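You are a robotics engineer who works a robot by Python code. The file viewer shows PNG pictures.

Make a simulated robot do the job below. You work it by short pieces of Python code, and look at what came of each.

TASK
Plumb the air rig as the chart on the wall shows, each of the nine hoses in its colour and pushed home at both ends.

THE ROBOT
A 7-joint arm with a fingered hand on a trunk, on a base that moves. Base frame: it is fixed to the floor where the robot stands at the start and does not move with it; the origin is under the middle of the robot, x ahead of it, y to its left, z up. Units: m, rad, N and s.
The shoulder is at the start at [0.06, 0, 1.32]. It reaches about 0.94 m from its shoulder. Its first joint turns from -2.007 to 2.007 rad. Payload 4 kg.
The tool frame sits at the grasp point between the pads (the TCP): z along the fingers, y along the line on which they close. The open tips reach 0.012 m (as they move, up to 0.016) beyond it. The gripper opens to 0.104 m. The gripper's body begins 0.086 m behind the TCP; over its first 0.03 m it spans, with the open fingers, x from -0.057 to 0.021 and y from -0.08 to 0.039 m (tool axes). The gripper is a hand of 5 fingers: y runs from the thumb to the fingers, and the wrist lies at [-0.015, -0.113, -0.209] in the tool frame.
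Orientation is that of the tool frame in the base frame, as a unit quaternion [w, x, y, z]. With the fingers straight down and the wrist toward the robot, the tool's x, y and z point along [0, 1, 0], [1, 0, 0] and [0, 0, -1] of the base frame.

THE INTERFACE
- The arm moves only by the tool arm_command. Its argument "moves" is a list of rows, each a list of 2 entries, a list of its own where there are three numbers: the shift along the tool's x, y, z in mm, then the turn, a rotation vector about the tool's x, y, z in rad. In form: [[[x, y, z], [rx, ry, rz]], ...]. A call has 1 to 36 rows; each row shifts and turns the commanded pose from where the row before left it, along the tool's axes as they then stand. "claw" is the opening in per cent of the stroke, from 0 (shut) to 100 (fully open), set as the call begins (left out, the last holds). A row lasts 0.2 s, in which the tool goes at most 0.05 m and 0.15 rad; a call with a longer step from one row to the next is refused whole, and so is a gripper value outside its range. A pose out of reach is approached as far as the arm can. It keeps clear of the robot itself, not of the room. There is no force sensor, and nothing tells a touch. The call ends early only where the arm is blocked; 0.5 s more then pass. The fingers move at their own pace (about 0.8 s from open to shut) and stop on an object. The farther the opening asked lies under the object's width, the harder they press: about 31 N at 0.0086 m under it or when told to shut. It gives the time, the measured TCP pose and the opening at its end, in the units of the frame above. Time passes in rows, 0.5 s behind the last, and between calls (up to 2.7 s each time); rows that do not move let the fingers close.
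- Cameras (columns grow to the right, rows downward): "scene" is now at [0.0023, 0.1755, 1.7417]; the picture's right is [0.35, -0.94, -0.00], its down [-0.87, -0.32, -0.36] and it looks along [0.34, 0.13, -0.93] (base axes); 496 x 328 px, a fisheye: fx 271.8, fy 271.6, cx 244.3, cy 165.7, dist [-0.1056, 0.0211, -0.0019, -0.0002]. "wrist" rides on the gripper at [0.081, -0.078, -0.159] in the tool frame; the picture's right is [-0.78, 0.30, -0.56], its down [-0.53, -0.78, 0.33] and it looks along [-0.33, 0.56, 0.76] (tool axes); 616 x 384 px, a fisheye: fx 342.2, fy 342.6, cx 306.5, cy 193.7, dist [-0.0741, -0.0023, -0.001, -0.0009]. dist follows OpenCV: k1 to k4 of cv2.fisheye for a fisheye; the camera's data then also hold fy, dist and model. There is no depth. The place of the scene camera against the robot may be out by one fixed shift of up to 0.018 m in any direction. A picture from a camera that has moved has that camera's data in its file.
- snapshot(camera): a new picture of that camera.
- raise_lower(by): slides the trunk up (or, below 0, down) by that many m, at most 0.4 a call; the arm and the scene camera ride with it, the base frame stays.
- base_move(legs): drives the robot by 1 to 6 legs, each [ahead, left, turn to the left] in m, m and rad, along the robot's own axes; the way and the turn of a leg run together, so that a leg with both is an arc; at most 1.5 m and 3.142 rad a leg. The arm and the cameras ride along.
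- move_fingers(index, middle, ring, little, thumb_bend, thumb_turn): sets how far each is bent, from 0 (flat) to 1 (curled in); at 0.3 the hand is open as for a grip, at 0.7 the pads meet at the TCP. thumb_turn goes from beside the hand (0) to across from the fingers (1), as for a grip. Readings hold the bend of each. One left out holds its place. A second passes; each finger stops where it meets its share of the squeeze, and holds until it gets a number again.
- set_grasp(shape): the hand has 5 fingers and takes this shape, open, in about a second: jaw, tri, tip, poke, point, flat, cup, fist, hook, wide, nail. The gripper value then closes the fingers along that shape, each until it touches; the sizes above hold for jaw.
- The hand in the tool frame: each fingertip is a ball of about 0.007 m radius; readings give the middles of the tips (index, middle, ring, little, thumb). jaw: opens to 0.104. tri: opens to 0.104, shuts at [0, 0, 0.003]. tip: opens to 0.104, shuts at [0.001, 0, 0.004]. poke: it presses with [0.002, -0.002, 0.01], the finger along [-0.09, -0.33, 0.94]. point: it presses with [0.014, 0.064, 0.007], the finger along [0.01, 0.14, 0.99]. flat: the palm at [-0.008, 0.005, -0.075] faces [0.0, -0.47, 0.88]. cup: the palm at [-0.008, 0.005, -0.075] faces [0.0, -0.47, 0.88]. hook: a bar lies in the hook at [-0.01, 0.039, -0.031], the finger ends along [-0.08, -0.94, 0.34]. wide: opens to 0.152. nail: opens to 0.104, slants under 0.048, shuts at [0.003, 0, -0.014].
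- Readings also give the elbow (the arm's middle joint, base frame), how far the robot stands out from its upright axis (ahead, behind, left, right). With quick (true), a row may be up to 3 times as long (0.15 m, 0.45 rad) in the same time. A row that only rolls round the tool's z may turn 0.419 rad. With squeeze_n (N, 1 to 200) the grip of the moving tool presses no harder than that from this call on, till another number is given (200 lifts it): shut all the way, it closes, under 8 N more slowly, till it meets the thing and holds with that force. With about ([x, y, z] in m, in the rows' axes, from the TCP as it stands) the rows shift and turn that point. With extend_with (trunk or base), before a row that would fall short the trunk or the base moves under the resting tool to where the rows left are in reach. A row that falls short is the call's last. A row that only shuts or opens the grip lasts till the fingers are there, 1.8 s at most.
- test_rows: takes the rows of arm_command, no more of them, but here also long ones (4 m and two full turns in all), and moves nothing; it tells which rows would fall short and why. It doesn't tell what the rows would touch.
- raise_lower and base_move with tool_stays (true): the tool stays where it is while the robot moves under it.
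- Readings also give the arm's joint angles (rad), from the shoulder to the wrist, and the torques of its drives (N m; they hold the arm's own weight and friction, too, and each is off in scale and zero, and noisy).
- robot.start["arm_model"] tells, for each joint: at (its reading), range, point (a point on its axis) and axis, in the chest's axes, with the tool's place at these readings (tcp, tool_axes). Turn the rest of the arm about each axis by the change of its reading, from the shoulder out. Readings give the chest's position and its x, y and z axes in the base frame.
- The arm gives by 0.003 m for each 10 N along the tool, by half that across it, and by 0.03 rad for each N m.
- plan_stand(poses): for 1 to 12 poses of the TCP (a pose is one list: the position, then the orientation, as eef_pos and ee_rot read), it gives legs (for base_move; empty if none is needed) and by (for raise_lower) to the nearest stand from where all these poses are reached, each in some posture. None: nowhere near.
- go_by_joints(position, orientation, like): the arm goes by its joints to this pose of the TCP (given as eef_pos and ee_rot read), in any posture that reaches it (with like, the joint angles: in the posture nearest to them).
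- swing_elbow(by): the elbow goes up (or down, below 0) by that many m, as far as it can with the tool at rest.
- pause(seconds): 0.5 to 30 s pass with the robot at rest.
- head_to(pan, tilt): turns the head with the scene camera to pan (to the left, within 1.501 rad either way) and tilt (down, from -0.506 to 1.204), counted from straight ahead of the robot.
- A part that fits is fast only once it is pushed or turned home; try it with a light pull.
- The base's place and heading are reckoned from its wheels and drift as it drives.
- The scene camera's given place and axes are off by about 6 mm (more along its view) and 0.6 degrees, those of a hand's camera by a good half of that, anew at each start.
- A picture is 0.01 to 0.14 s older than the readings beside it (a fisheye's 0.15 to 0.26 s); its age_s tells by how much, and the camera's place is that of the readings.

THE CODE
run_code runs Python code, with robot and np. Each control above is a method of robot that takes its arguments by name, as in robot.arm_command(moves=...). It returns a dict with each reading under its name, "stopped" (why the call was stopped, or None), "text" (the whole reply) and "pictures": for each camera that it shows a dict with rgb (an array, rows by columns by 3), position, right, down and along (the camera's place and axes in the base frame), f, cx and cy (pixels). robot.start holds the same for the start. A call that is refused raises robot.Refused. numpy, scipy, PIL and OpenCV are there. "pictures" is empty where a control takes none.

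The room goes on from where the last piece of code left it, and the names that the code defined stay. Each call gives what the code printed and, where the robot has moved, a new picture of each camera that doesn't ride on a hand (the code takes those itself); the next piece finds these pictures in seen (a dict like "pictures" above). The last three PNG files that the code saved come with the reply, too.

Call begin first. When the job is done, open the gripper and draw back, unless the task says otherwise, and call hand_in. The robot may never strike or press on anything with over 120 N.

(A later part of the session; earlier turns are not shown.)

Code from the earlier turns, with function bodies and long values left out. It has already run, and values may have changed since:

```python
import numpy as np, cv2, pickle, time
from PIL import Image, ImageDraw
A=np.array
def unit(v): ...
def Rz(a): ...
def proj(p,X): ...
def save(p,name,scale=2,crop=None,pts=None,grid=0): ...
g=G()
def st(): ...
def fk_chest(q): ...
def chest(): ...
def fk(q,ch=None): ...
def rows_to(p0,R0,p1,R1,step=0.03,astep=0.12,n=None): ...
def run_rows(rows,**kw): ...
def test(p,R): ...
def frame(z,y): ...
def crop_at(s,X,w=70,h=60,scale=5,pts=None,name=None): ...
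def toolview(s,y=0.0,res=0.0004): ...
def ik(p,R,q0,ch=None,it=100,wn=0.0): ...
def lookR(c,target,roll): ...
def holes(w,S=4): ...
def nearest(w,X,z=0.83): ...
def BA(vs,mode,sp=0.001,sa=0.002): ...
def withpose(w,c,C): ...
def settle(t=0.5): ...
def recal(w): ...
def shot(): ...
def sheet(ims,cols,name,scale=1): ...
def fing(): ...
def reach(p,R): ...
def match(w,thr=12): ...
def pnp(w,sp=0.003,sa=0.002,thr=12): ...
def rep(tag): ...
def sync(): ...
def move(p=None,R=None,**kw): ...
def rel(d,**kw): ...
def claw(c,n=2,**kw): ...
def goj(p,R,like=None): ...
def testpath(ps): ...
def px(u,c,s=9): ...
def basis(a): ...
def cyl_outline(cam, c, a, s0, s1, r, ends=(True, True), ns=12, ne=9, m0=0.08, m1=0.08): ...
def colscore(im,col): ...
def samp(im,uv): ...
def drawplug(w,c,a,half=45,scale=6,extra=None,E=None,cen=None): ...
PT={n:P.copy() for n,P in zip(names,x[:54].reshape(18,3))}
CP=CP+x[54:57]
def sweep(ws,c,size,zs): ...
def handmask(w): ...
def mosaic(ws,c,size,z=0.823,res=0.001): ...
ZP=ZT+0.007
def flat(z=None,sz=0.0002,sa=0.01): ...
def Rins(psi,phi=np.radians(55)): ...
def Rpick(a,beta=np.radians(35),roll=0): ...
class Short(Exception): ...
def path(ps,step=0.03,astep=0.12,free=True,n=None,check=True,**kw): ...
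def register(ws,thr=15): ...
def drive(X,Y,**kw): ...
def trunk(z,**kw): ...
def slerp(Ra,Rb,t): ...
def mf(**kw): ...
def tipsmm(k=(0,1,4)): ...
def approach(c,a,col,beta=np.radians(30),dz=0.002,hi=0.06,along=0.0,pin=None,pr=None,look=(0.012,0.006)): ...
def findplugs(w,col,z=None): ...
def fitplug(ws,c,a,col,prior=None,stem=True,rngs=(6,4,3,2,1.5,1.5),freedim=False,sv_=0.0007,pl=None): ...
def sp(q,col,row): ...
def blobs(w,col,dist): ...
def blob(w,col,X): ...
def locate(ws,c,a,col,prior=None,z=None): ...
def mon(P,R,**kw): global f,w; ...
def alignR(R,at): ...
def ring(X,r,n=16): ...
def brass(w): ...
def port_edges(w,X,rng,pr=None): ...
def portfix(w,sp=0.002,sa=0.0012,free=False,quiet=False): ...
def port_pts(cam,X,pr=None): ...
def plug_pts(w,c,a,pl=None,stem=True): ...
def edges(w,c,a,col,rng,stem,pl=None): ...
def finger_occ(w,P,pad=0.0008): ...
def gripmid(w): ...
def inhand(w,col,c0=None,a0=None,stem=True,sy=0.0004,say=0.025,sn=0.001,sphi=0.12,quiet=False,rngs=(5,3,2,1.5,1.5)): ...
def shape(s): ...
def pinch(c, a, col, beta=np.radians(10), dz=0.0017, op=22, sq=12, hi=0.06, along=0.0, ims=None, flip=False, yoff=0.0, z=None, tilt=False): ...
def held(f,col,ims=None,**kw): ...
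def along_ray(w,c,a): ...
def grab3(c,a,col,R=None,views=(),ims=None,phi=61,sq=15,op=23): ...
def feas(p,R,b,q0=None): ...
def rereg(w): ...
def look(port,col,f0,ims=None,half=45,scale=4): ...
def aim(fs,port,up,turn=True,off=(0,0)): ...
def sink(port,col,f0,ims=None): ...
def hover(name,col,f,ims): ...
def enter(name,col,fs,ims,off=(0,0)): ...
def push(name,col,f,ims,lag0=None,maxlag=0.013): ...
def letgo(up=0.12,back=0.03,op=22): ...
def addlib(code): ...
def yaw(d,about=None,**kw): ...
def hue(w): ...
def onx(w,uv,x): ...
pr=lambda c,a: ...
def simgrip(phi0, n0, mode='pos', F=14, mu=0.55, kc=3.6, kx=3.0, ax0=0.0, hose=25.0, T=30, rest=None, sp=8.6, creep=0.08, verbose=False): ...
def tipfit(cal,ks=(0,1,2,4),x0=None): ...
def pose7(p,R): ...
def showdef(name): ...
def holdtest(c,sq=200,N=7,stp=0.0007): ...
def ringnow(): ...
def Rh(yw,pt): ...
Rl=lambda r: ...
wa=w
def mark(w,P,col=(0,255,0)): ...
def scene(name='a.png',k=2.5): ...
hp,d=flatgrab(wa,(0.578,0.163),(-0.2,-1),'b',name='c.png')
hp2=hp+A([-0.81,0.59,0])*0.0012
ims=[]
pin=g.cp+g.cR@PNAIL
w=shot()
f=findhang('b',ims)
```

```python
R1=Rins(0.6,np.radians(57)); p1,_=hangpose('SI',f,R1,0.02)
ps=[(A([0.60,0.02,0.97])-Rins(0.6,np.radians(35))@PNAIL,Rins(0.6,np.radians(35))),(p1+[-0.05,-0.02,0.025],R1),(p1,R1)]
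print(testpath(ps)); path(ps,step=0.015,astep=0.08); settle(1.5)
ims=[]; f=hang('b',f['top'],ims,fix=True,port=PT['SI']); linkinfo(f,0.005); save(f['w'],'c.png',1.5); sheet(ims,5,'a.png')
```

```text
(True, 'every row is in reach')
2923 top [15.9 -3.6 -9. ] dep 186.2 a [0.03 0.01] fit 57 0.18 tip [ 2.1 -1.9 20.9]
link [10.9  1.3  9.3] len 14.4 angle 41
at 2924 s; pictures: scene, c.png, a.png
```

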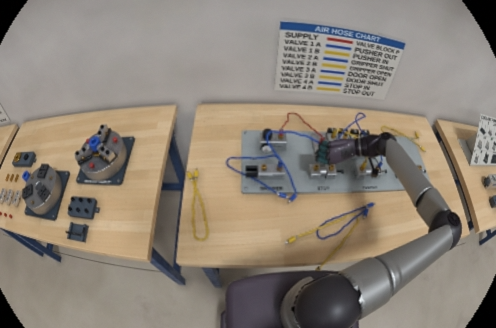

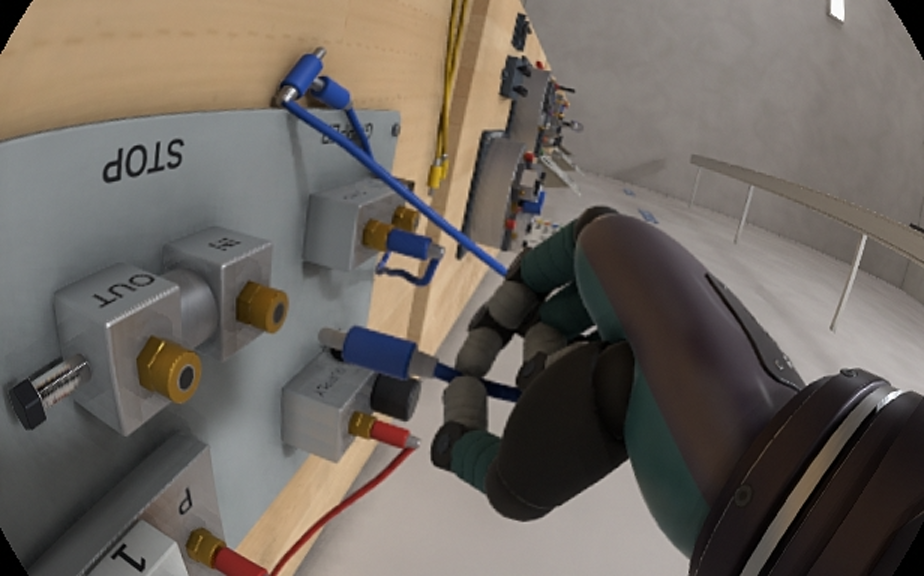

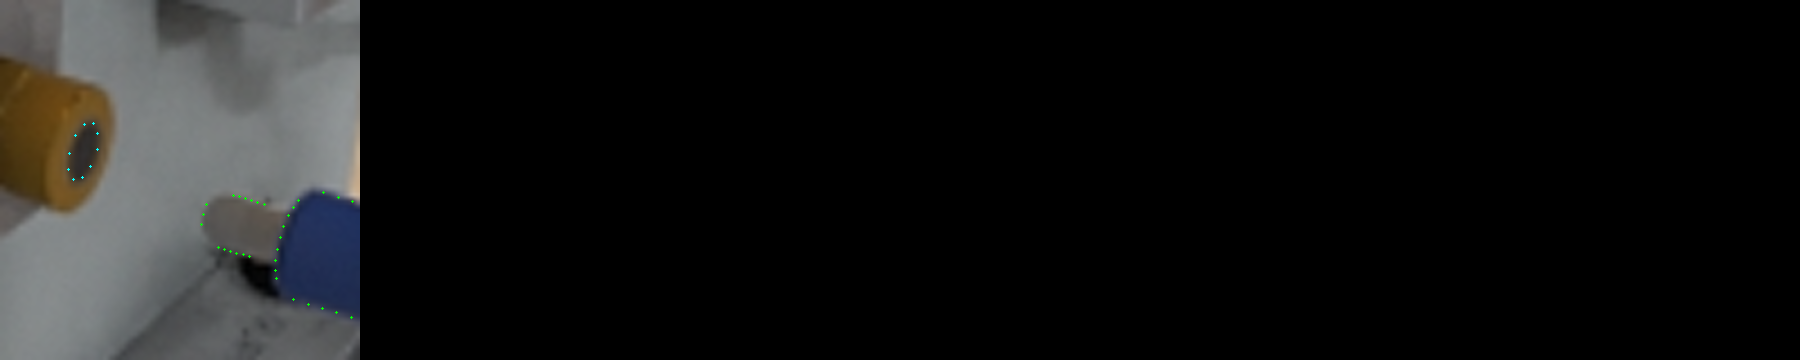

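```python
f=enter4('SI','b',f,ims,b=0.003); f=pushhose('SI','b',f,ims); sheet(ims[-10:],5,'a.png'); save(f['w'],'c.png',1.5)
```

```text
2928 top [ 16.5  -4.3 -10.6] dep 184.4 a [0.03 0.05] fit 57 0.20 tip [-0.8  0.3  5.1]
2930 top [16.1 -3.7 -9.4] dep 185.8 a [0.02 0.02] fit 56 0.16 tip [ 0.4 -0.3  2.4]
2932 top [15.7 -3.2 -8.3] dep 187.1 a [0.01 0.01] fit 57 0.14 tip [-1.1 -1.8  3.6]
  try 0 b 3.0 db 1.8 [-0.5 -0.7  2.9]
   ex 2.0 up(on axis) -1.6 tip [-0.9 -1.6 -0.8] a [0.   0.02] F [-0.   0.1  0.2]
   ex 4.5 up(on axis) -2.2 tip [-0.8 -1.3 -1.6] a [0.01 0.02] F [-0.1 -0.2 -1.4]
   ex 7.0 up(on axis) -3.3 tip [-0.9 -1.6 -2.6] a [ 0.05 -0.  ] F [ 0.2  0.1 -2.6]
   ex 9.5 up(on axis) -3.7 tip [-1.1 -1.8 -2.9] a [0.07 0.  ] F [ 0.1 -0.2 -4. ]
   ex 12.0 up(on axis) -4.7 tip [-1.  -1.7 -4. ] a [ 0.08 -0.  ] F [ 0.3  0.1 -5.3]
IN SI
2941 gap 6.7 scan 7.2 dz 1.0 a [ 0.08 -0.02] fit 41 40 grip-c [ 1.2  0.3 30.9] tq -17.34
2943 gap 6.3 scan 6.8 dz 0.8 a [ 0.02 -0.02] fit 41 38 grip-c [ 1.8 -0.5 31.2] tq -17.47
   F [ 0.1 -0.1 -5.3] [[4.1, 4.7, -13.6], [3.8, -8.9, -15.5]]
2945 gap 5.7 scan 5.8 dz 0.6 a [0.01 0.01] fit 39 40 grip-c [ 2.5 -1.1 30.9] tq -17.38
   F [ 0.4  0.2 -5.6] [[4.1, 4.7, -13.6], [3.8, -8.9, -15.5]]
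2947 gap 5.2 scan 5.4 dz 0.6 a [ 0.01 -0.  ] fit 38 43 grip-c [ 2.4 -0.6 30.6] tq -17.06
   F [ 0.1  0.5 -6.3] [[4.1, 4.7, -13.6], [3.8, -8.9, -15.5]]
2949 gap 5.2 scan 5.6 dz 0.8 a [ 0.02 -0.01] fit 41 40 grip-c [ 2.6 -1.4 29.7] tq -16.82
   F [ 0.4  0.2 -7.7] [[4.1, 4.7, -13.6], [3.8, -8.9, -15.5]]
2952 gap 5.1 scan 5.2 dz 0.2 a [0.02 0.  ] fit 40 43 grip-c [ 2.8 -1.7 28.8] tq -16.35
   F [ 0.4  0.1 -9.4] [[4.1, 4.7, -13.6], [3.8, -8.9, -15.5]]
2954 gap 2.0 scan 2.2 dz -0.8 a [0.   0.03] fit 42 38 grip-c [ 3.3 -1.5 29.7] tq -16.5
   F [ 0.4  0.4 -8.1] [[4.1, 4.7, -13.6], [3.0, -9.1, -15.3]]
2956 gap 1.0 scan 1.4 dz 0.4 a [0.03 0.01] fit 41 40 grip-c [ 2.8 -1.2 28.6] tq -15.69
   F [  0.2   1.1 -10.8] [[4.1, 4.7, -13.6], [3.1, -9.6, -15.3]]
2960 gap 0.7 scan 1.4 dz -1.2 a [ 0.02 -0.01] fit 38 42 grip-c [-24.3 -15.5  63.6] tq -17.97
SI HOME
at 2960 s; pictures: scene, a.png, c.png
```

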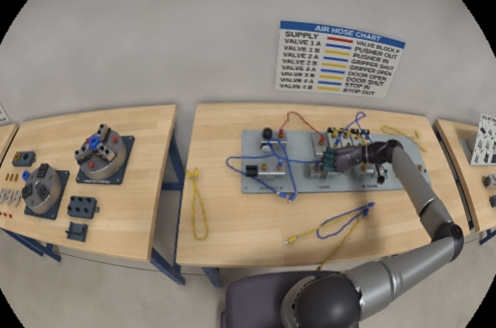

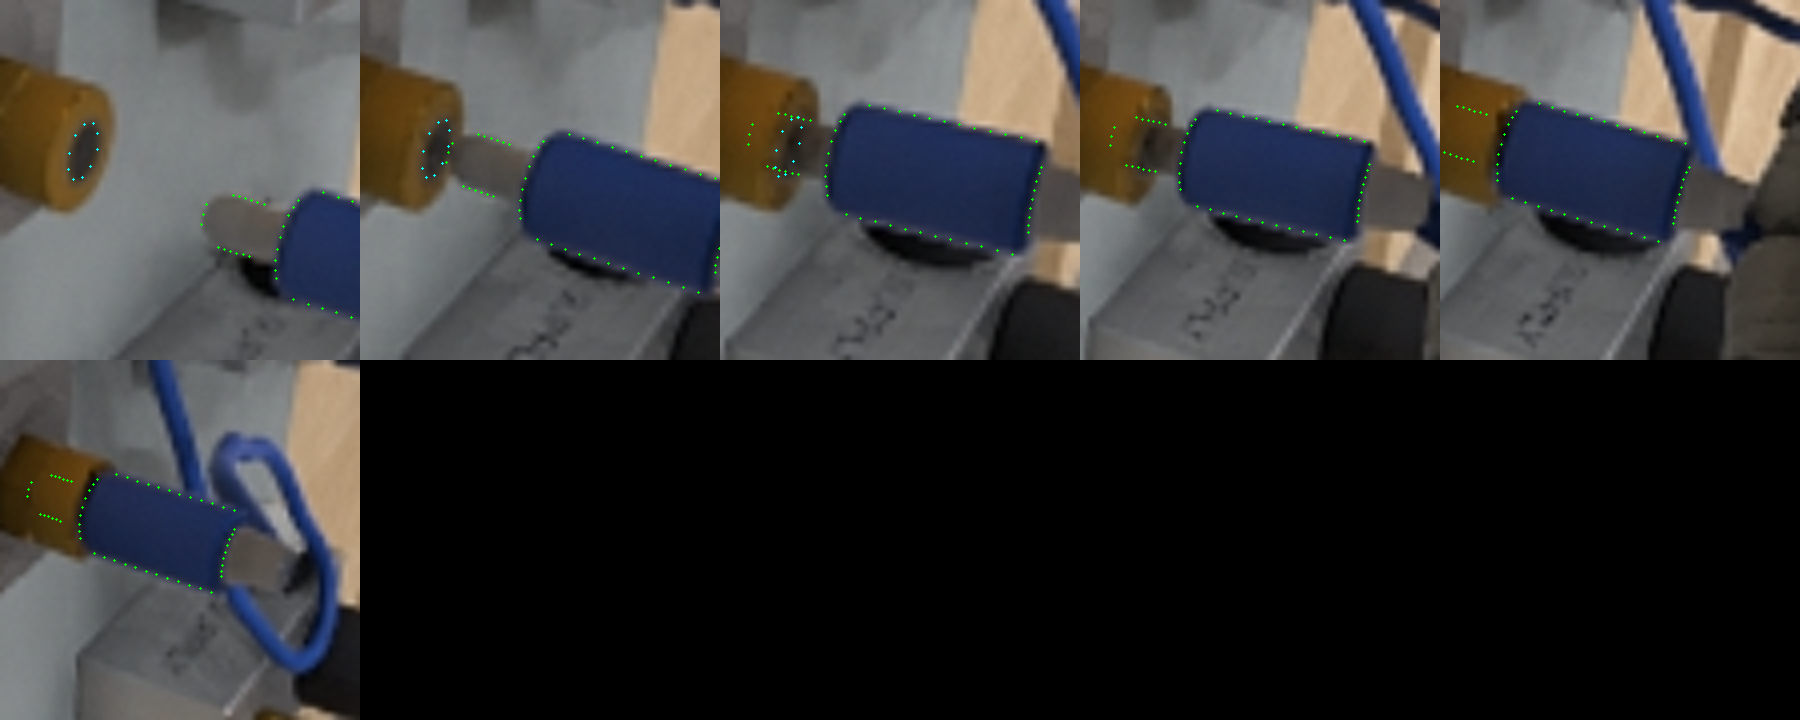

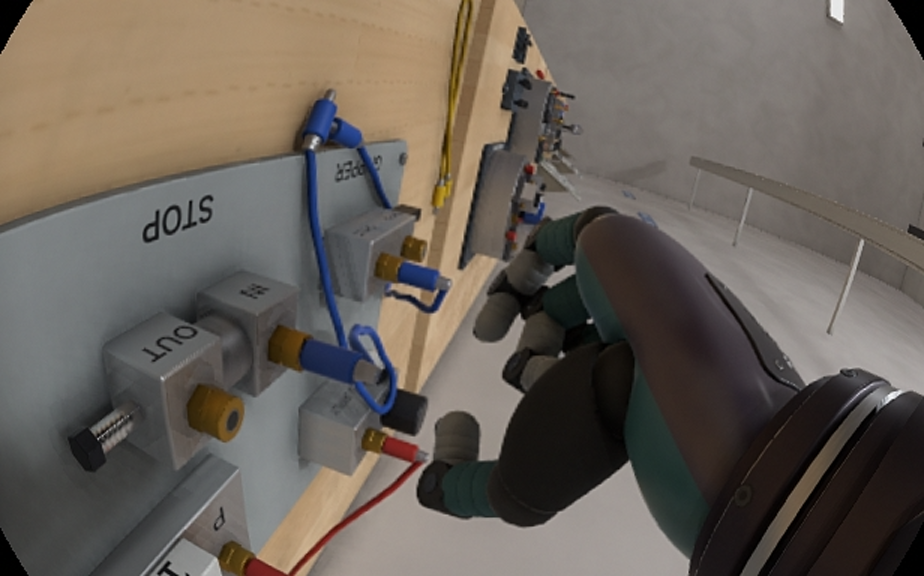

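```python
rel([0,0,0.09],check=False)
fly(A([0.6,0.2,1.1]),Rins(-0.8,0.1))
w=look_top((0.69,0.46),size=(0.16,0.16),psi=-2.0,h=0.25,res=0.0002,px=(200,170)); print(g.p,g.q.round(2)); save(w,'c.png',1.5)
```

```text
[0.6059 0.4191 0.9146] [-1.22  0.93 -0.5   1.85 -0.72  0.35  2.02]
at 2969 s; pictures: scene, b.png, c.png
```

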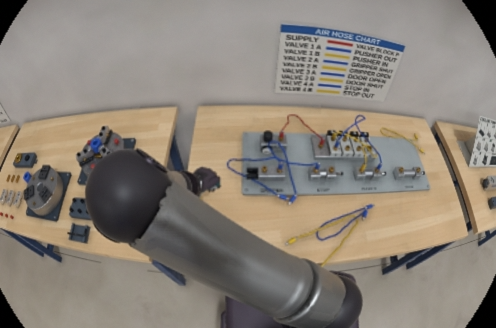

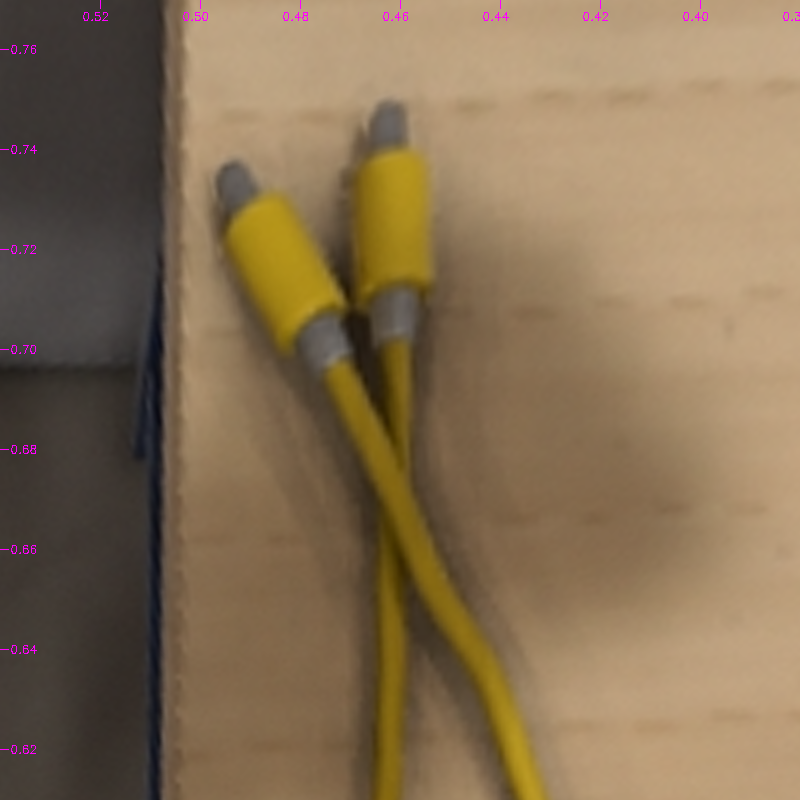

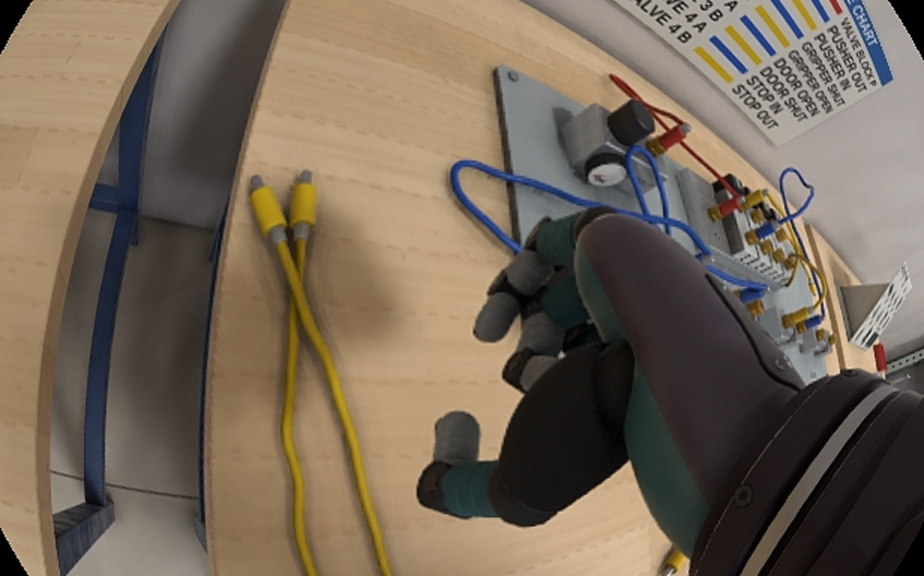

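```python
hp=A([0.632,0.4405,ZP]); d=unit(A([0.93,0.37,0]))
R=npinch(hp,d,beta=10,op=13,good=False)
pin=g.cp+g.cR@PNAIL
ringto([pin+[0,-0.005,0.025],(pin+[-0.015,-0.045,0.025],Rz(0.15)@g.cR),(pin+[-0.035,-0.10,0.015],Rz(0.3)@g.cR),(pin+[-0.035,-0.10,0.004],Rz(0.3)@g.cR)],step=0.012)
letgo(18,0.07)
w=look_top((0.62,0.39),size=(0.26,0.34),psi=-2.0,h=0.28,res=0.0004,px=(200,170)); print(g.p)
```

```text
touch after 9 mm, F -2.6, z 0.8156
npinch gap 13.3 [[4.1, 3.2, -14.1], [-8.6, -3.5, -51.7], [2.8, -10.1, -15.8]]
[0.5211 0.3551 0.9473]
at 2990 s; pictures: scene, b.png
```

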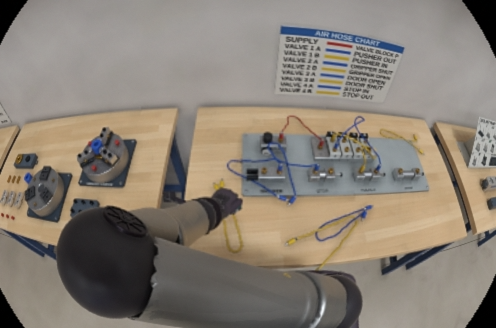

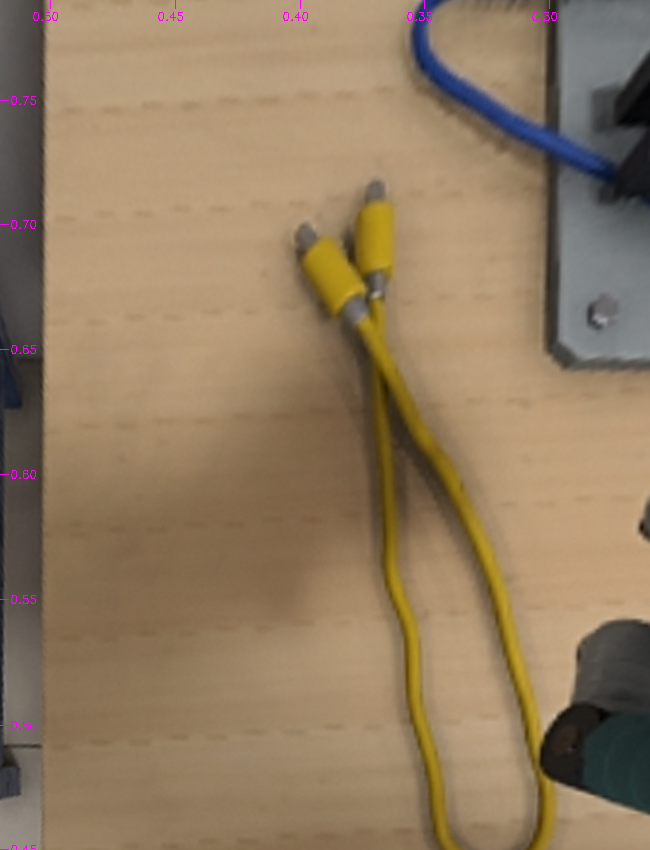

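```python
addlib('''
def npinch(hp,d,beta=10,op=16,touch=True,hi=0.05,zmin=None,R=None,good=False,to=1.6,rise=0.0):
    hp=A(hp,float); R=Rpick(unit(A(d,float)*[1,1,0]),np.radians(beta)) if R is None else R; p=hp-R@PNAIL
    if good: fly(A([g.cp[0],g.cp[1],max(g.cp[2],zmin or 0)]),g.cR); goodpose(p+[0,0,max(0.1,(zmin or 0)-p[2])],R)
    fly(p+[0,0,hi],R,None if good else zmin); shape('nail'); claw(op,3); mf(middle=1,ring=1,little=1)
    if touch:
        move(p+[0,0,0.008],R,step=0.015); g.wpre=shot(); touchdown(0.014); z=g.p[2]
        if rise: rel([0,0,rise+0.0008],free=False,check=False); print('rose %.1f'%((g.p[2]-z)*1000)); g.wpre=shot()
    else: move(p+[0,0,0.008],R,step=0.015); move(p,R,step=0.004,free=False,check=False); g.wpre=shot()
    claw(to,3,squeeze_n=200); T=A(g.last['fingertips']); print('npinch gap %.1f'%((T[0][1]-T[4][1])*1000),tipsmm()); return R
''')
w=look_top((0.66,0.38),size=(0.14,0.14),psi=-2.2,h=0.24,res=0.0002,px=(200,170))
hp,d=flatgrab(wa,(0.680,0.388),(0.85,0.52),'y',L=0.011,name='b.png')
R=npinch(hp,d,beta=25,op=16,rise=0.0045)
save(g.wpre,'a.png',1.5)
rel([0,0,0.03],step=0.01,check=False); settle(0.5); w=shot(); save(w,'c.png',1.5); print(tipsmm())
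```

```text
found [0.6773 0.3875 0.8272] [ 0.85  0.53 -0.02] 53 0.26
kink 0 d [0.85 0.53 0.  ] psi -2.58 hp [0.6503 0.3704 0.8276]
touch after 9 mm, F -2.6, z 0.8133
rose 3.7
npinch gap 15.2 [[3.8, 4.3, -13.9], [-7.7, -4.2, -51.8], [2.9, -10.9, -15.1]]
[[3.8, 4.3, -13.9], [-8.3, -3.1, -57.9], [2.9, -10.9, -15.1]]
at 3006 s; pictures: scene, b.png, a.png, c.png
```

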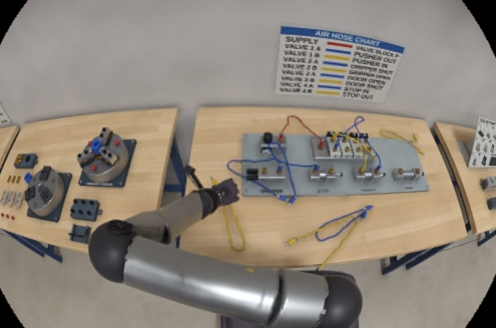

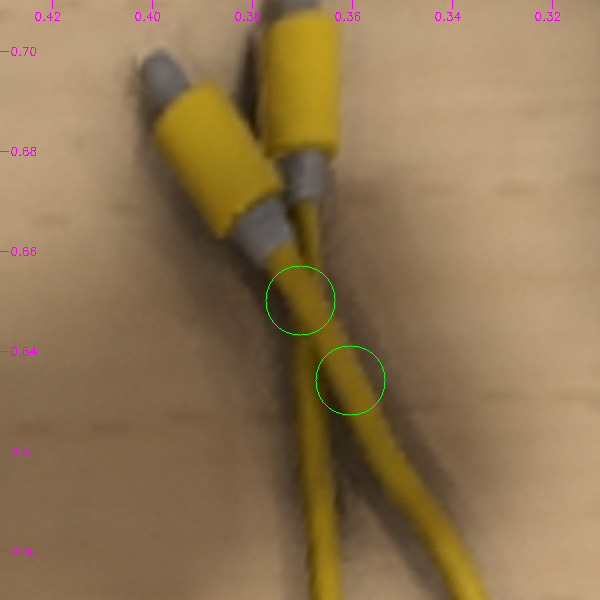

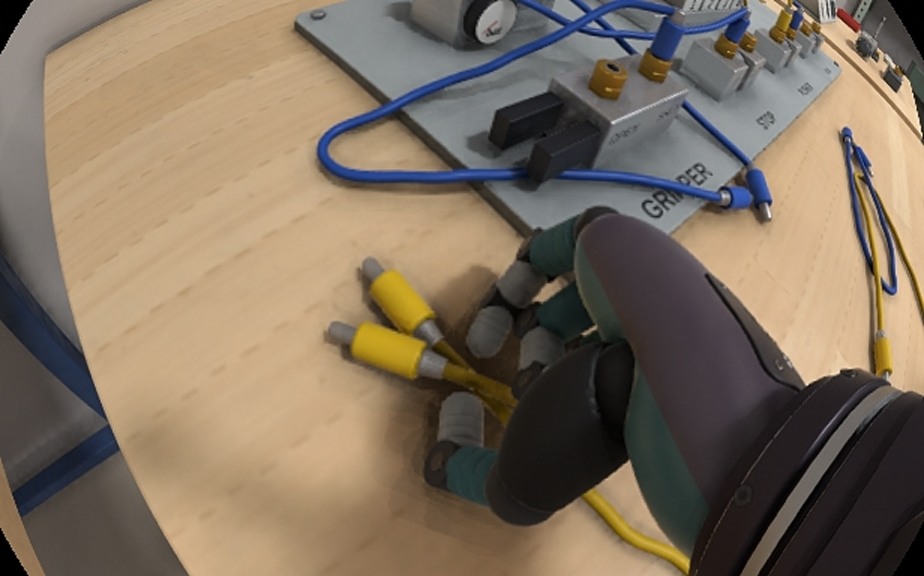

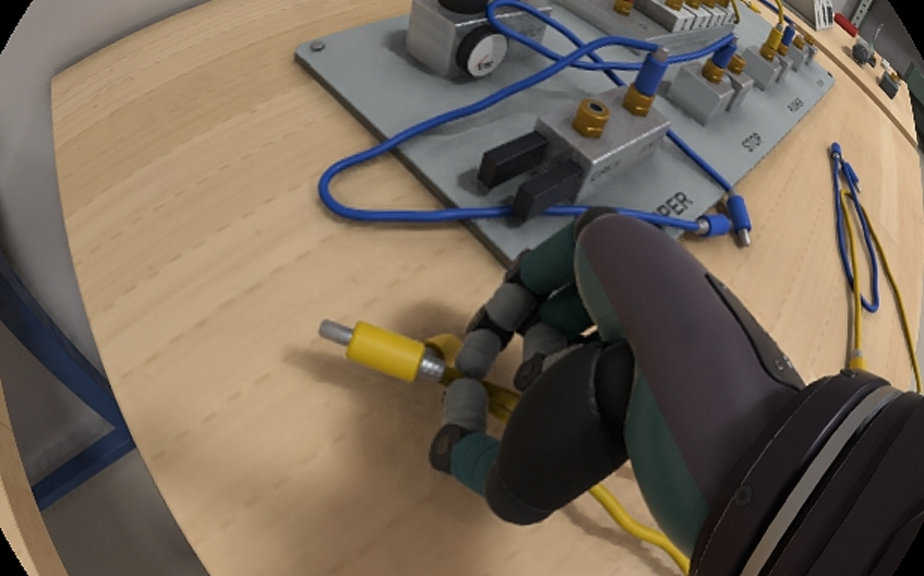

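```python
pin=g.cp+g.cR@PNAIL
ringto([(pin+[0,0,0.05],g.cR),(pin+[0,-0.02,0.09],Rins(-2.3,np.radians(25)))],astep=0.1); settle(1); w=shot(); save(w,'c.png',2); print(tipsmm()); s=scene('a.png')
```

```text
[[3.8, 4.3, -13.9], [-8.3, -3.1, -57.9], [2.9, -10.9, -15.1]]
at 3013 s; pictures: scene, c.png, a.png
```

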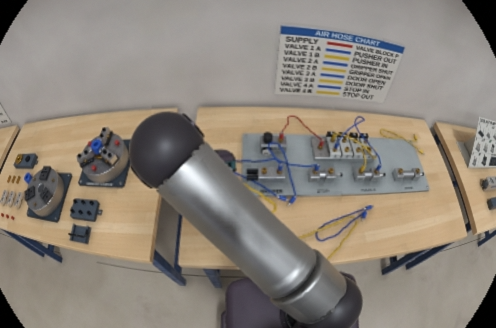

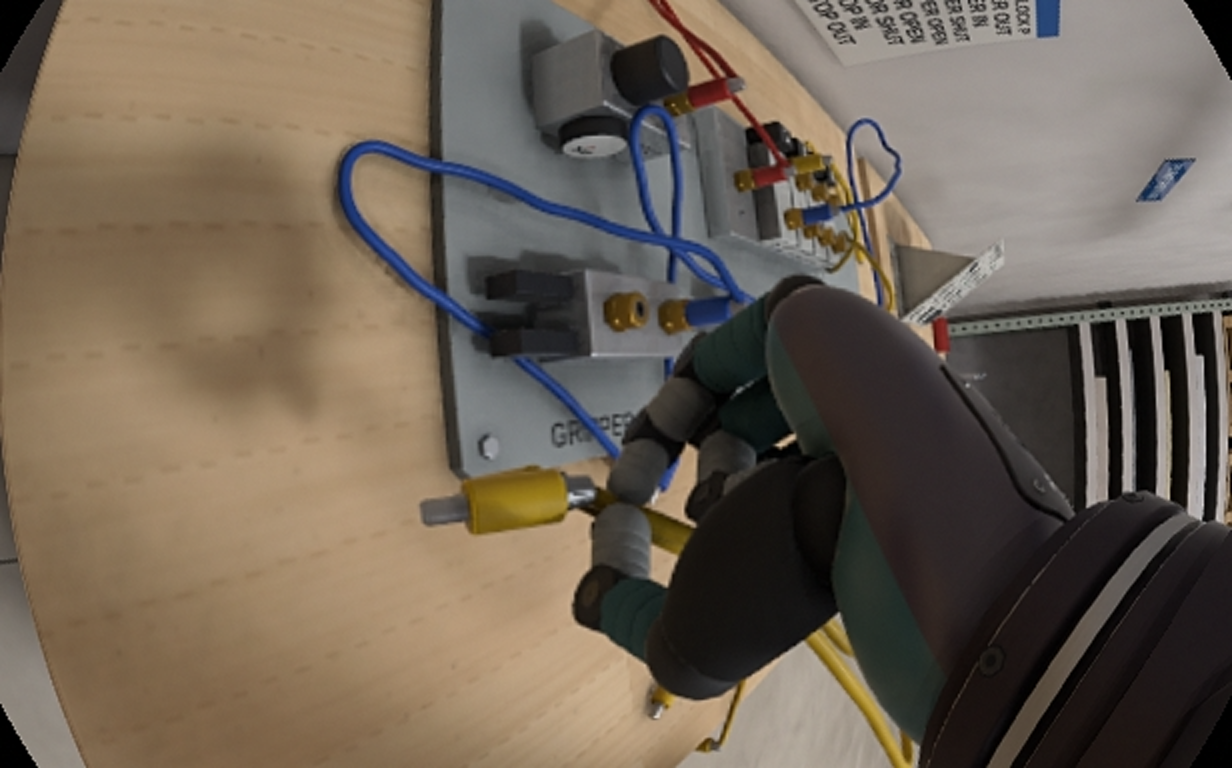

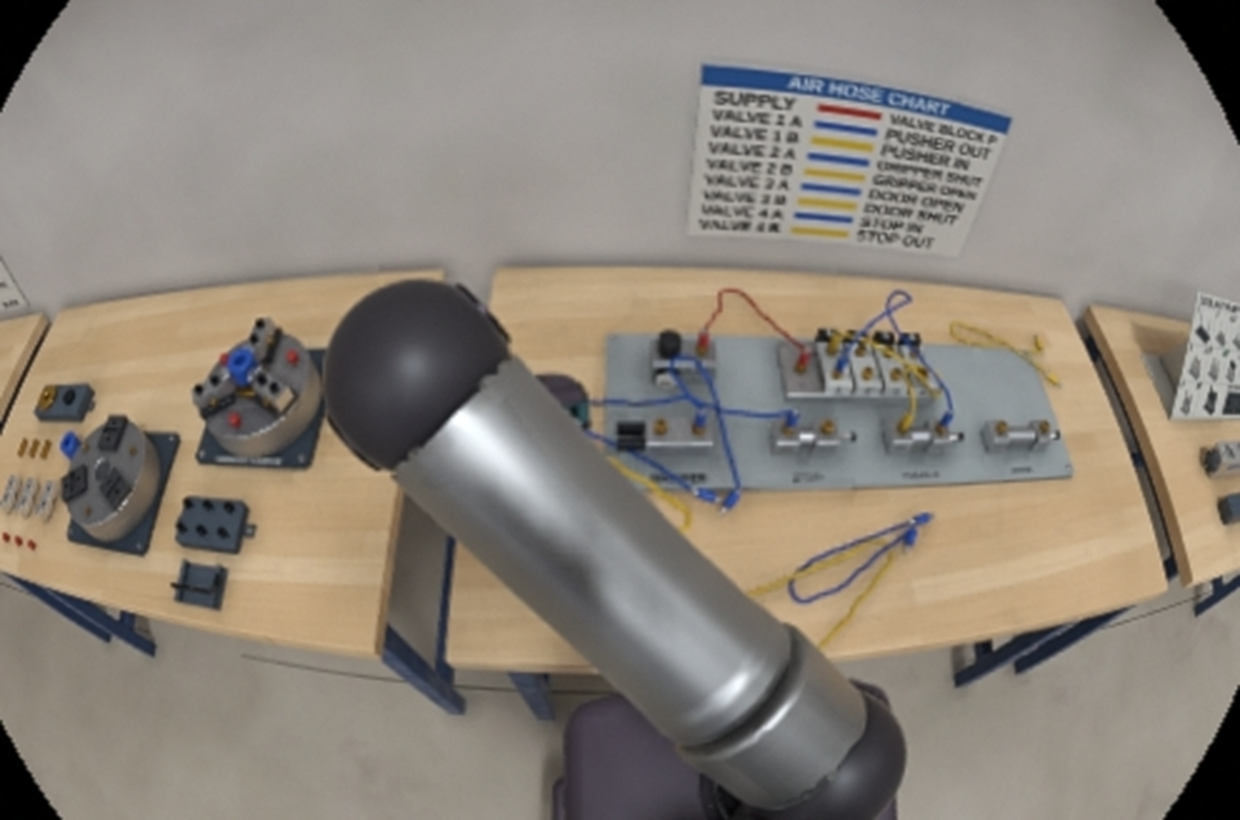

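```python
psi=-1.9; h=A([np.cos(psi),np.sin(psi),0]); Rp=Rins(psi,np.radians(-20)); c=A([0.58,0.36,0])
ps=[(c-h*0.06+[0,0,0.92],Rins(psi,0)),(c-h*0.055+[0,0,0.88],Rp),(c-h*0.03+[0,0,0.86],Rp),(c-h*0.005+[0,0,0.84],Rp),(c+[0,0,0.832],Rp)]
print(testpath([(p-R@PNAIL,R) for p,R in ps]))
ringto(ps,step=0.01,astep=0.08); w=shot(); save(w,'c.png',1.5)
letgo(18,0.07)
w=look_top((0.56,0.30),size=(0.34,0.26),psi=-1.9,h=0.28,res=0.0004,px=(220,170)); print(g.p)
```

```text
(True, 'every row is in reach')
[0.4569 0.2765 0.9456]
at 3026 s; pictures: scene, c.png, b.png
```

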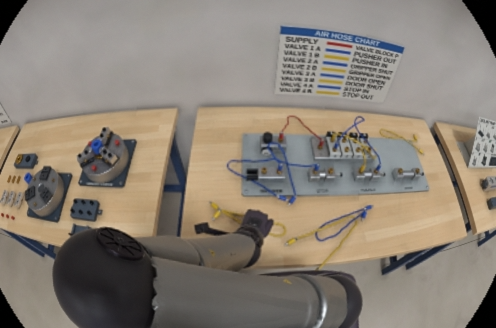

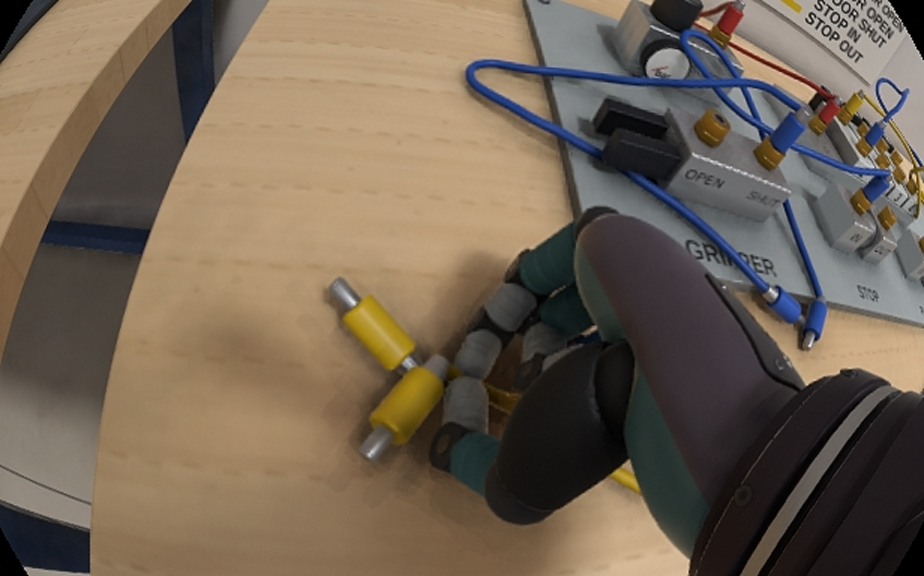

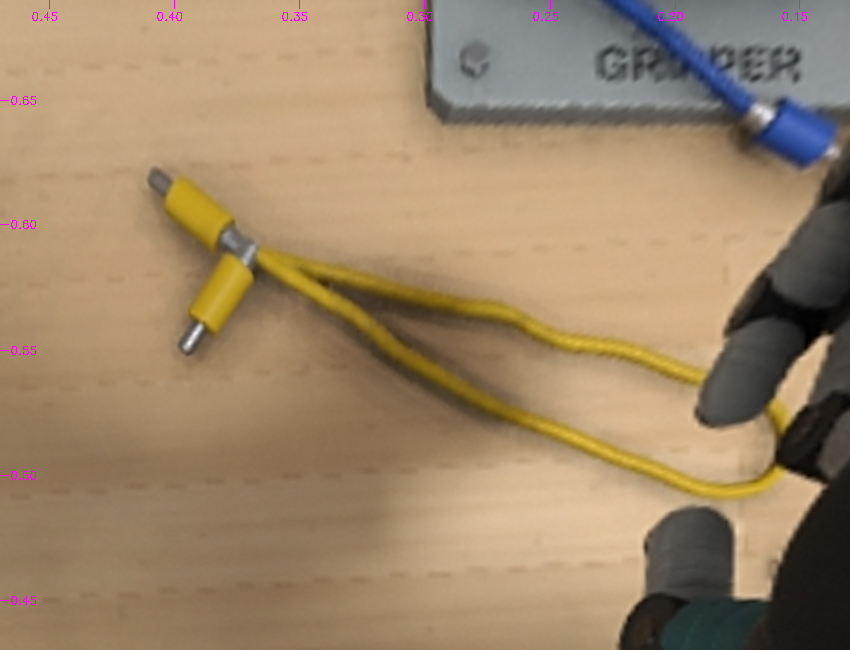

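```python
vs=views2([0.585,0.36,0.83],psis=(-2.4,-1.0),phi=30,h=0.05)
sheet([crop_at(v,A([0.583,0.358,0.828]),70,5) if False else np.array(Image.fromarray(v['rgb']).crop(tuple((proj(v,A([0.583,0.358,0.828]))+A([-80,-70])).astype(int))+tuple((proj(v,A([0.583,0.358,0.828]))+A([-80,-70])).astype(int)+[160,140])).resize((800,700),Image.BICUBIC)) for v in vs],2,'a.png')
f1=fit2(vs,[0.572,0.381,ZP],[-0.87,0.5,0],'y',name='b.png'); J=f1['c']-f1['a']*0.021; print(J)
```

```text
[0.3, 0.4] plug [0.5686 0.3832 0.8325] [-0.781  0.593 -0.193] droop 11 heading 143 101 106 0.22
[0.585  0.3707 0.8366]
at 3032 s; pictures: scene, a.png, b.png
```

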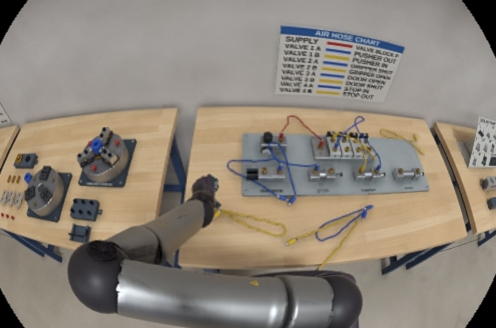

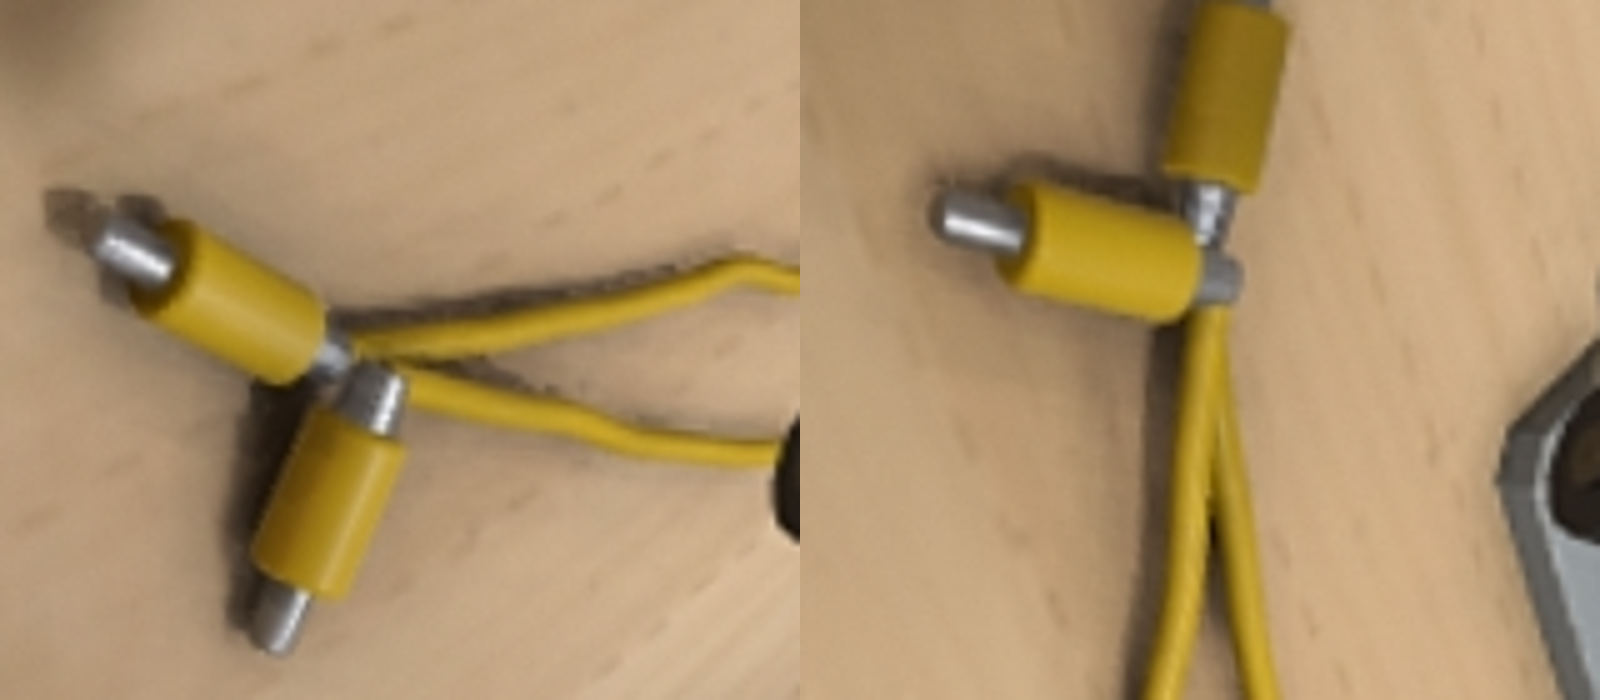

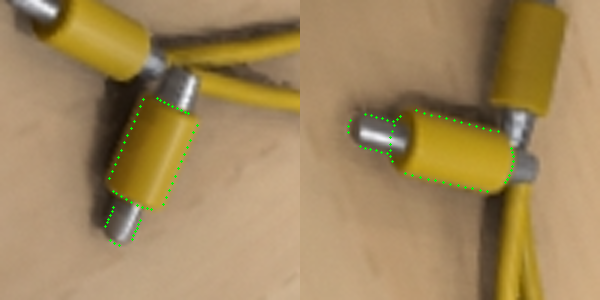

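```python
H=hosetrace(vs,f1['c']+f1['a']*0.002,f1['a'],'y',n=4); print(H.round(4))
d=unit(A([0.45,0.89,0])); hp=A([J[0],J[1],0.837])-d*0.0135
rel([0,0,0.04],check=False)
R=npinch(hp,d,beta=25,op=13,touch=False); print(g.p)
save(g.wpre,'a.png',1.5)
pin=g.cp+g.cR@PNAIL; ringto([pin+[0,0,0.03],(pin+[0,0,0.07],Rins(-1.9,np.radians(15)))],step=0.01,astep=0.1); settle(0.8); w=shot(); save(w,'c.png',1.5); print(tipsmm())
```

```text
[[0.585  0.3707 0.8366]
 [0.5852 0.3607 0.8299]
 [0.5823 0.3498 0.8259]
 [0.5785 0.3386 0.8237]
 [0.5751 0.3272 0.8225]]
npinch gap 13.5 [[4.7, 4.4, -11.8], [-8.7, -4.5, -52.9], [1.7, -9.1, -13.7]]
[0.5818 0.3609 0.8221]
[[4.7, 4.4, -11.8], [-8.7, -2.1, -57.9], [1.7, -9.1, -13.7]]
at 3048 s; pictures: scene, a.png, c.png
```

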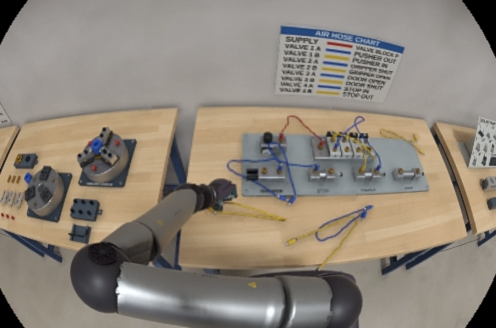

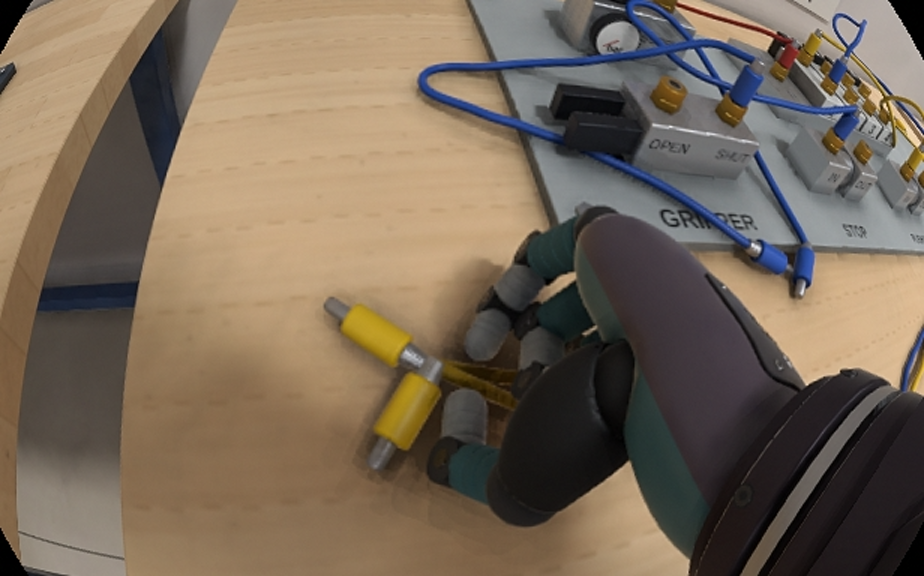

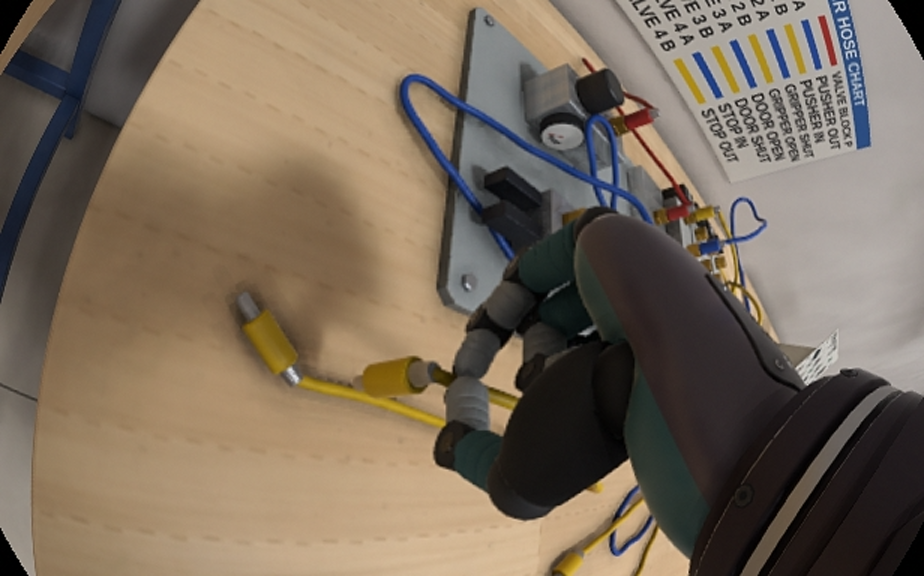

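```python
pin=g.cp+g.cR@PNAIL; ringto([(pin+[0.02,-0.02,0.04],Rins(-2.3,np.radians(35)))],astep=0.1); settle(1.2)
ims=[]; f=findhang('y',ims); v=linkinfo(f,0.003); sheet(ims,5,'a.png')
for psi in (-2.3,-2.6,-2.9):
    for phi in (50,60):
        p1,R1=hangpose('GO',f,Rins(psi,np.radians(phi)),0.02); print(psi,phi,(p1+R1@CP).round(3),testpath([(p1+[-0.05,0,0.04],R1),(p1,R1),(p1-[0,0,0.04],R1)]))
```

```text
3053 top [15.1 -4.8 -8.9] dep 186.2 a [-0.01 -0.02] fit 44 0.23 tip [0.6004 0.3445 0.8896]
link [10.7 -1.2  6.4] len 12.5 angle 31
-2.3 50 [0.77  0.393 0.996] (True, 'every row is in reach')
-2.3 60 [0.774 0.397 0.967] (True, 'every row is in reach')
-2.6 50 [0.819 0.37  0.996] (True, 'every row is in reach')
-2.6 60 [0.824 0.373 0.967] (True, 'every row is in reach')
-2.9 50 [0.859 0.334 0.996] (True, 'every row is in reach')
-2.9 60 [0.864 0.335 0.967] (False, 'would fall short: row 2, 3 (row 2: joint 6 at its end (1 is at the shoulder); short by 0.008 m and 0.0 rad; no clear posture reaches the last pose from here; it does with the base 0.1 m ahead and 0.0 to the left; it does with the tool turned by [0.192, -0.175, 0.0] rad about the base axes; with extend_with the robot looks for a place from which the rows are in reach)')
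at 3053 s; pictures: scene, a.png
```

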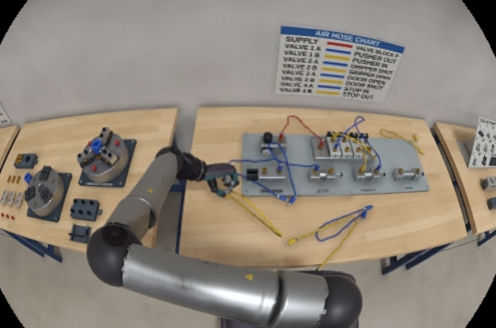

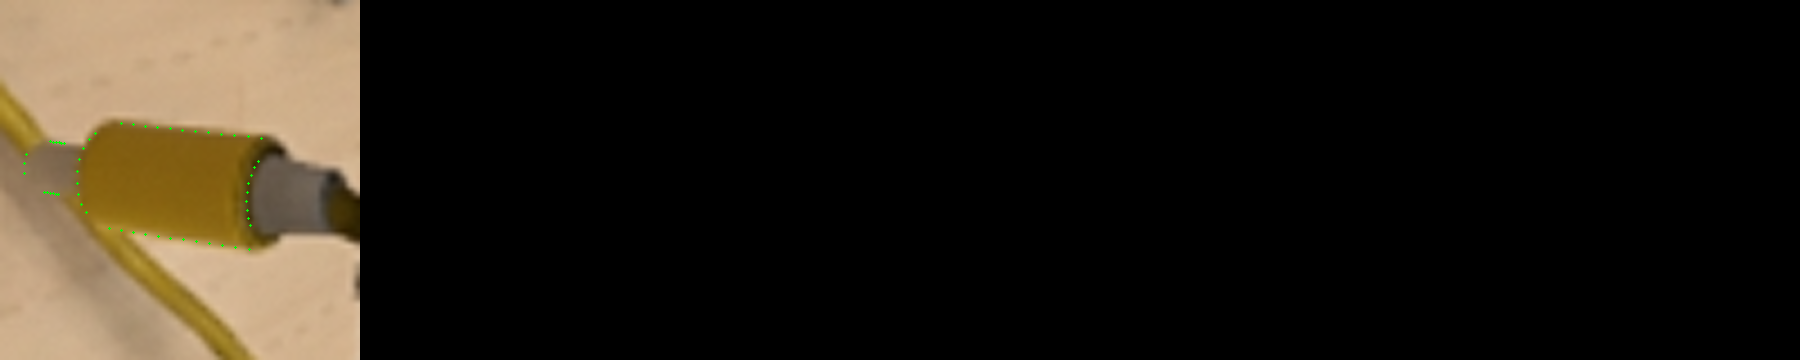

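```python
R1=Rins(-2.6,np.radians(58)); p1,_=hangpose('GO',f,R1,0.02)
path([(p1+[-0.04,0.03,0.04],R1),(p1+[0,0,0.015],R1),(p1,R1)],step=0.015,astep=0.08); settle(1.5)
ims=[]; f=hang('y',f['top'],ims,fix=True,port=PT['GO']); linkinfo(f,0.003); save(f['w'],'c.png',1.5); sheet(ims,5,'a.png'); print(f['w']['nfix'])
```

```text
3059 top [ 15.1  -4.9 -10.5] dep 184.8 a [-0.02 -0.07] fit 56 0.21 tip [ 1.6 -1.5 21.3]
link [10.8 -1.3  4.8] len 11.9 angle 24
25
at 3060 s; pictures: scene, c.png, a.png
```

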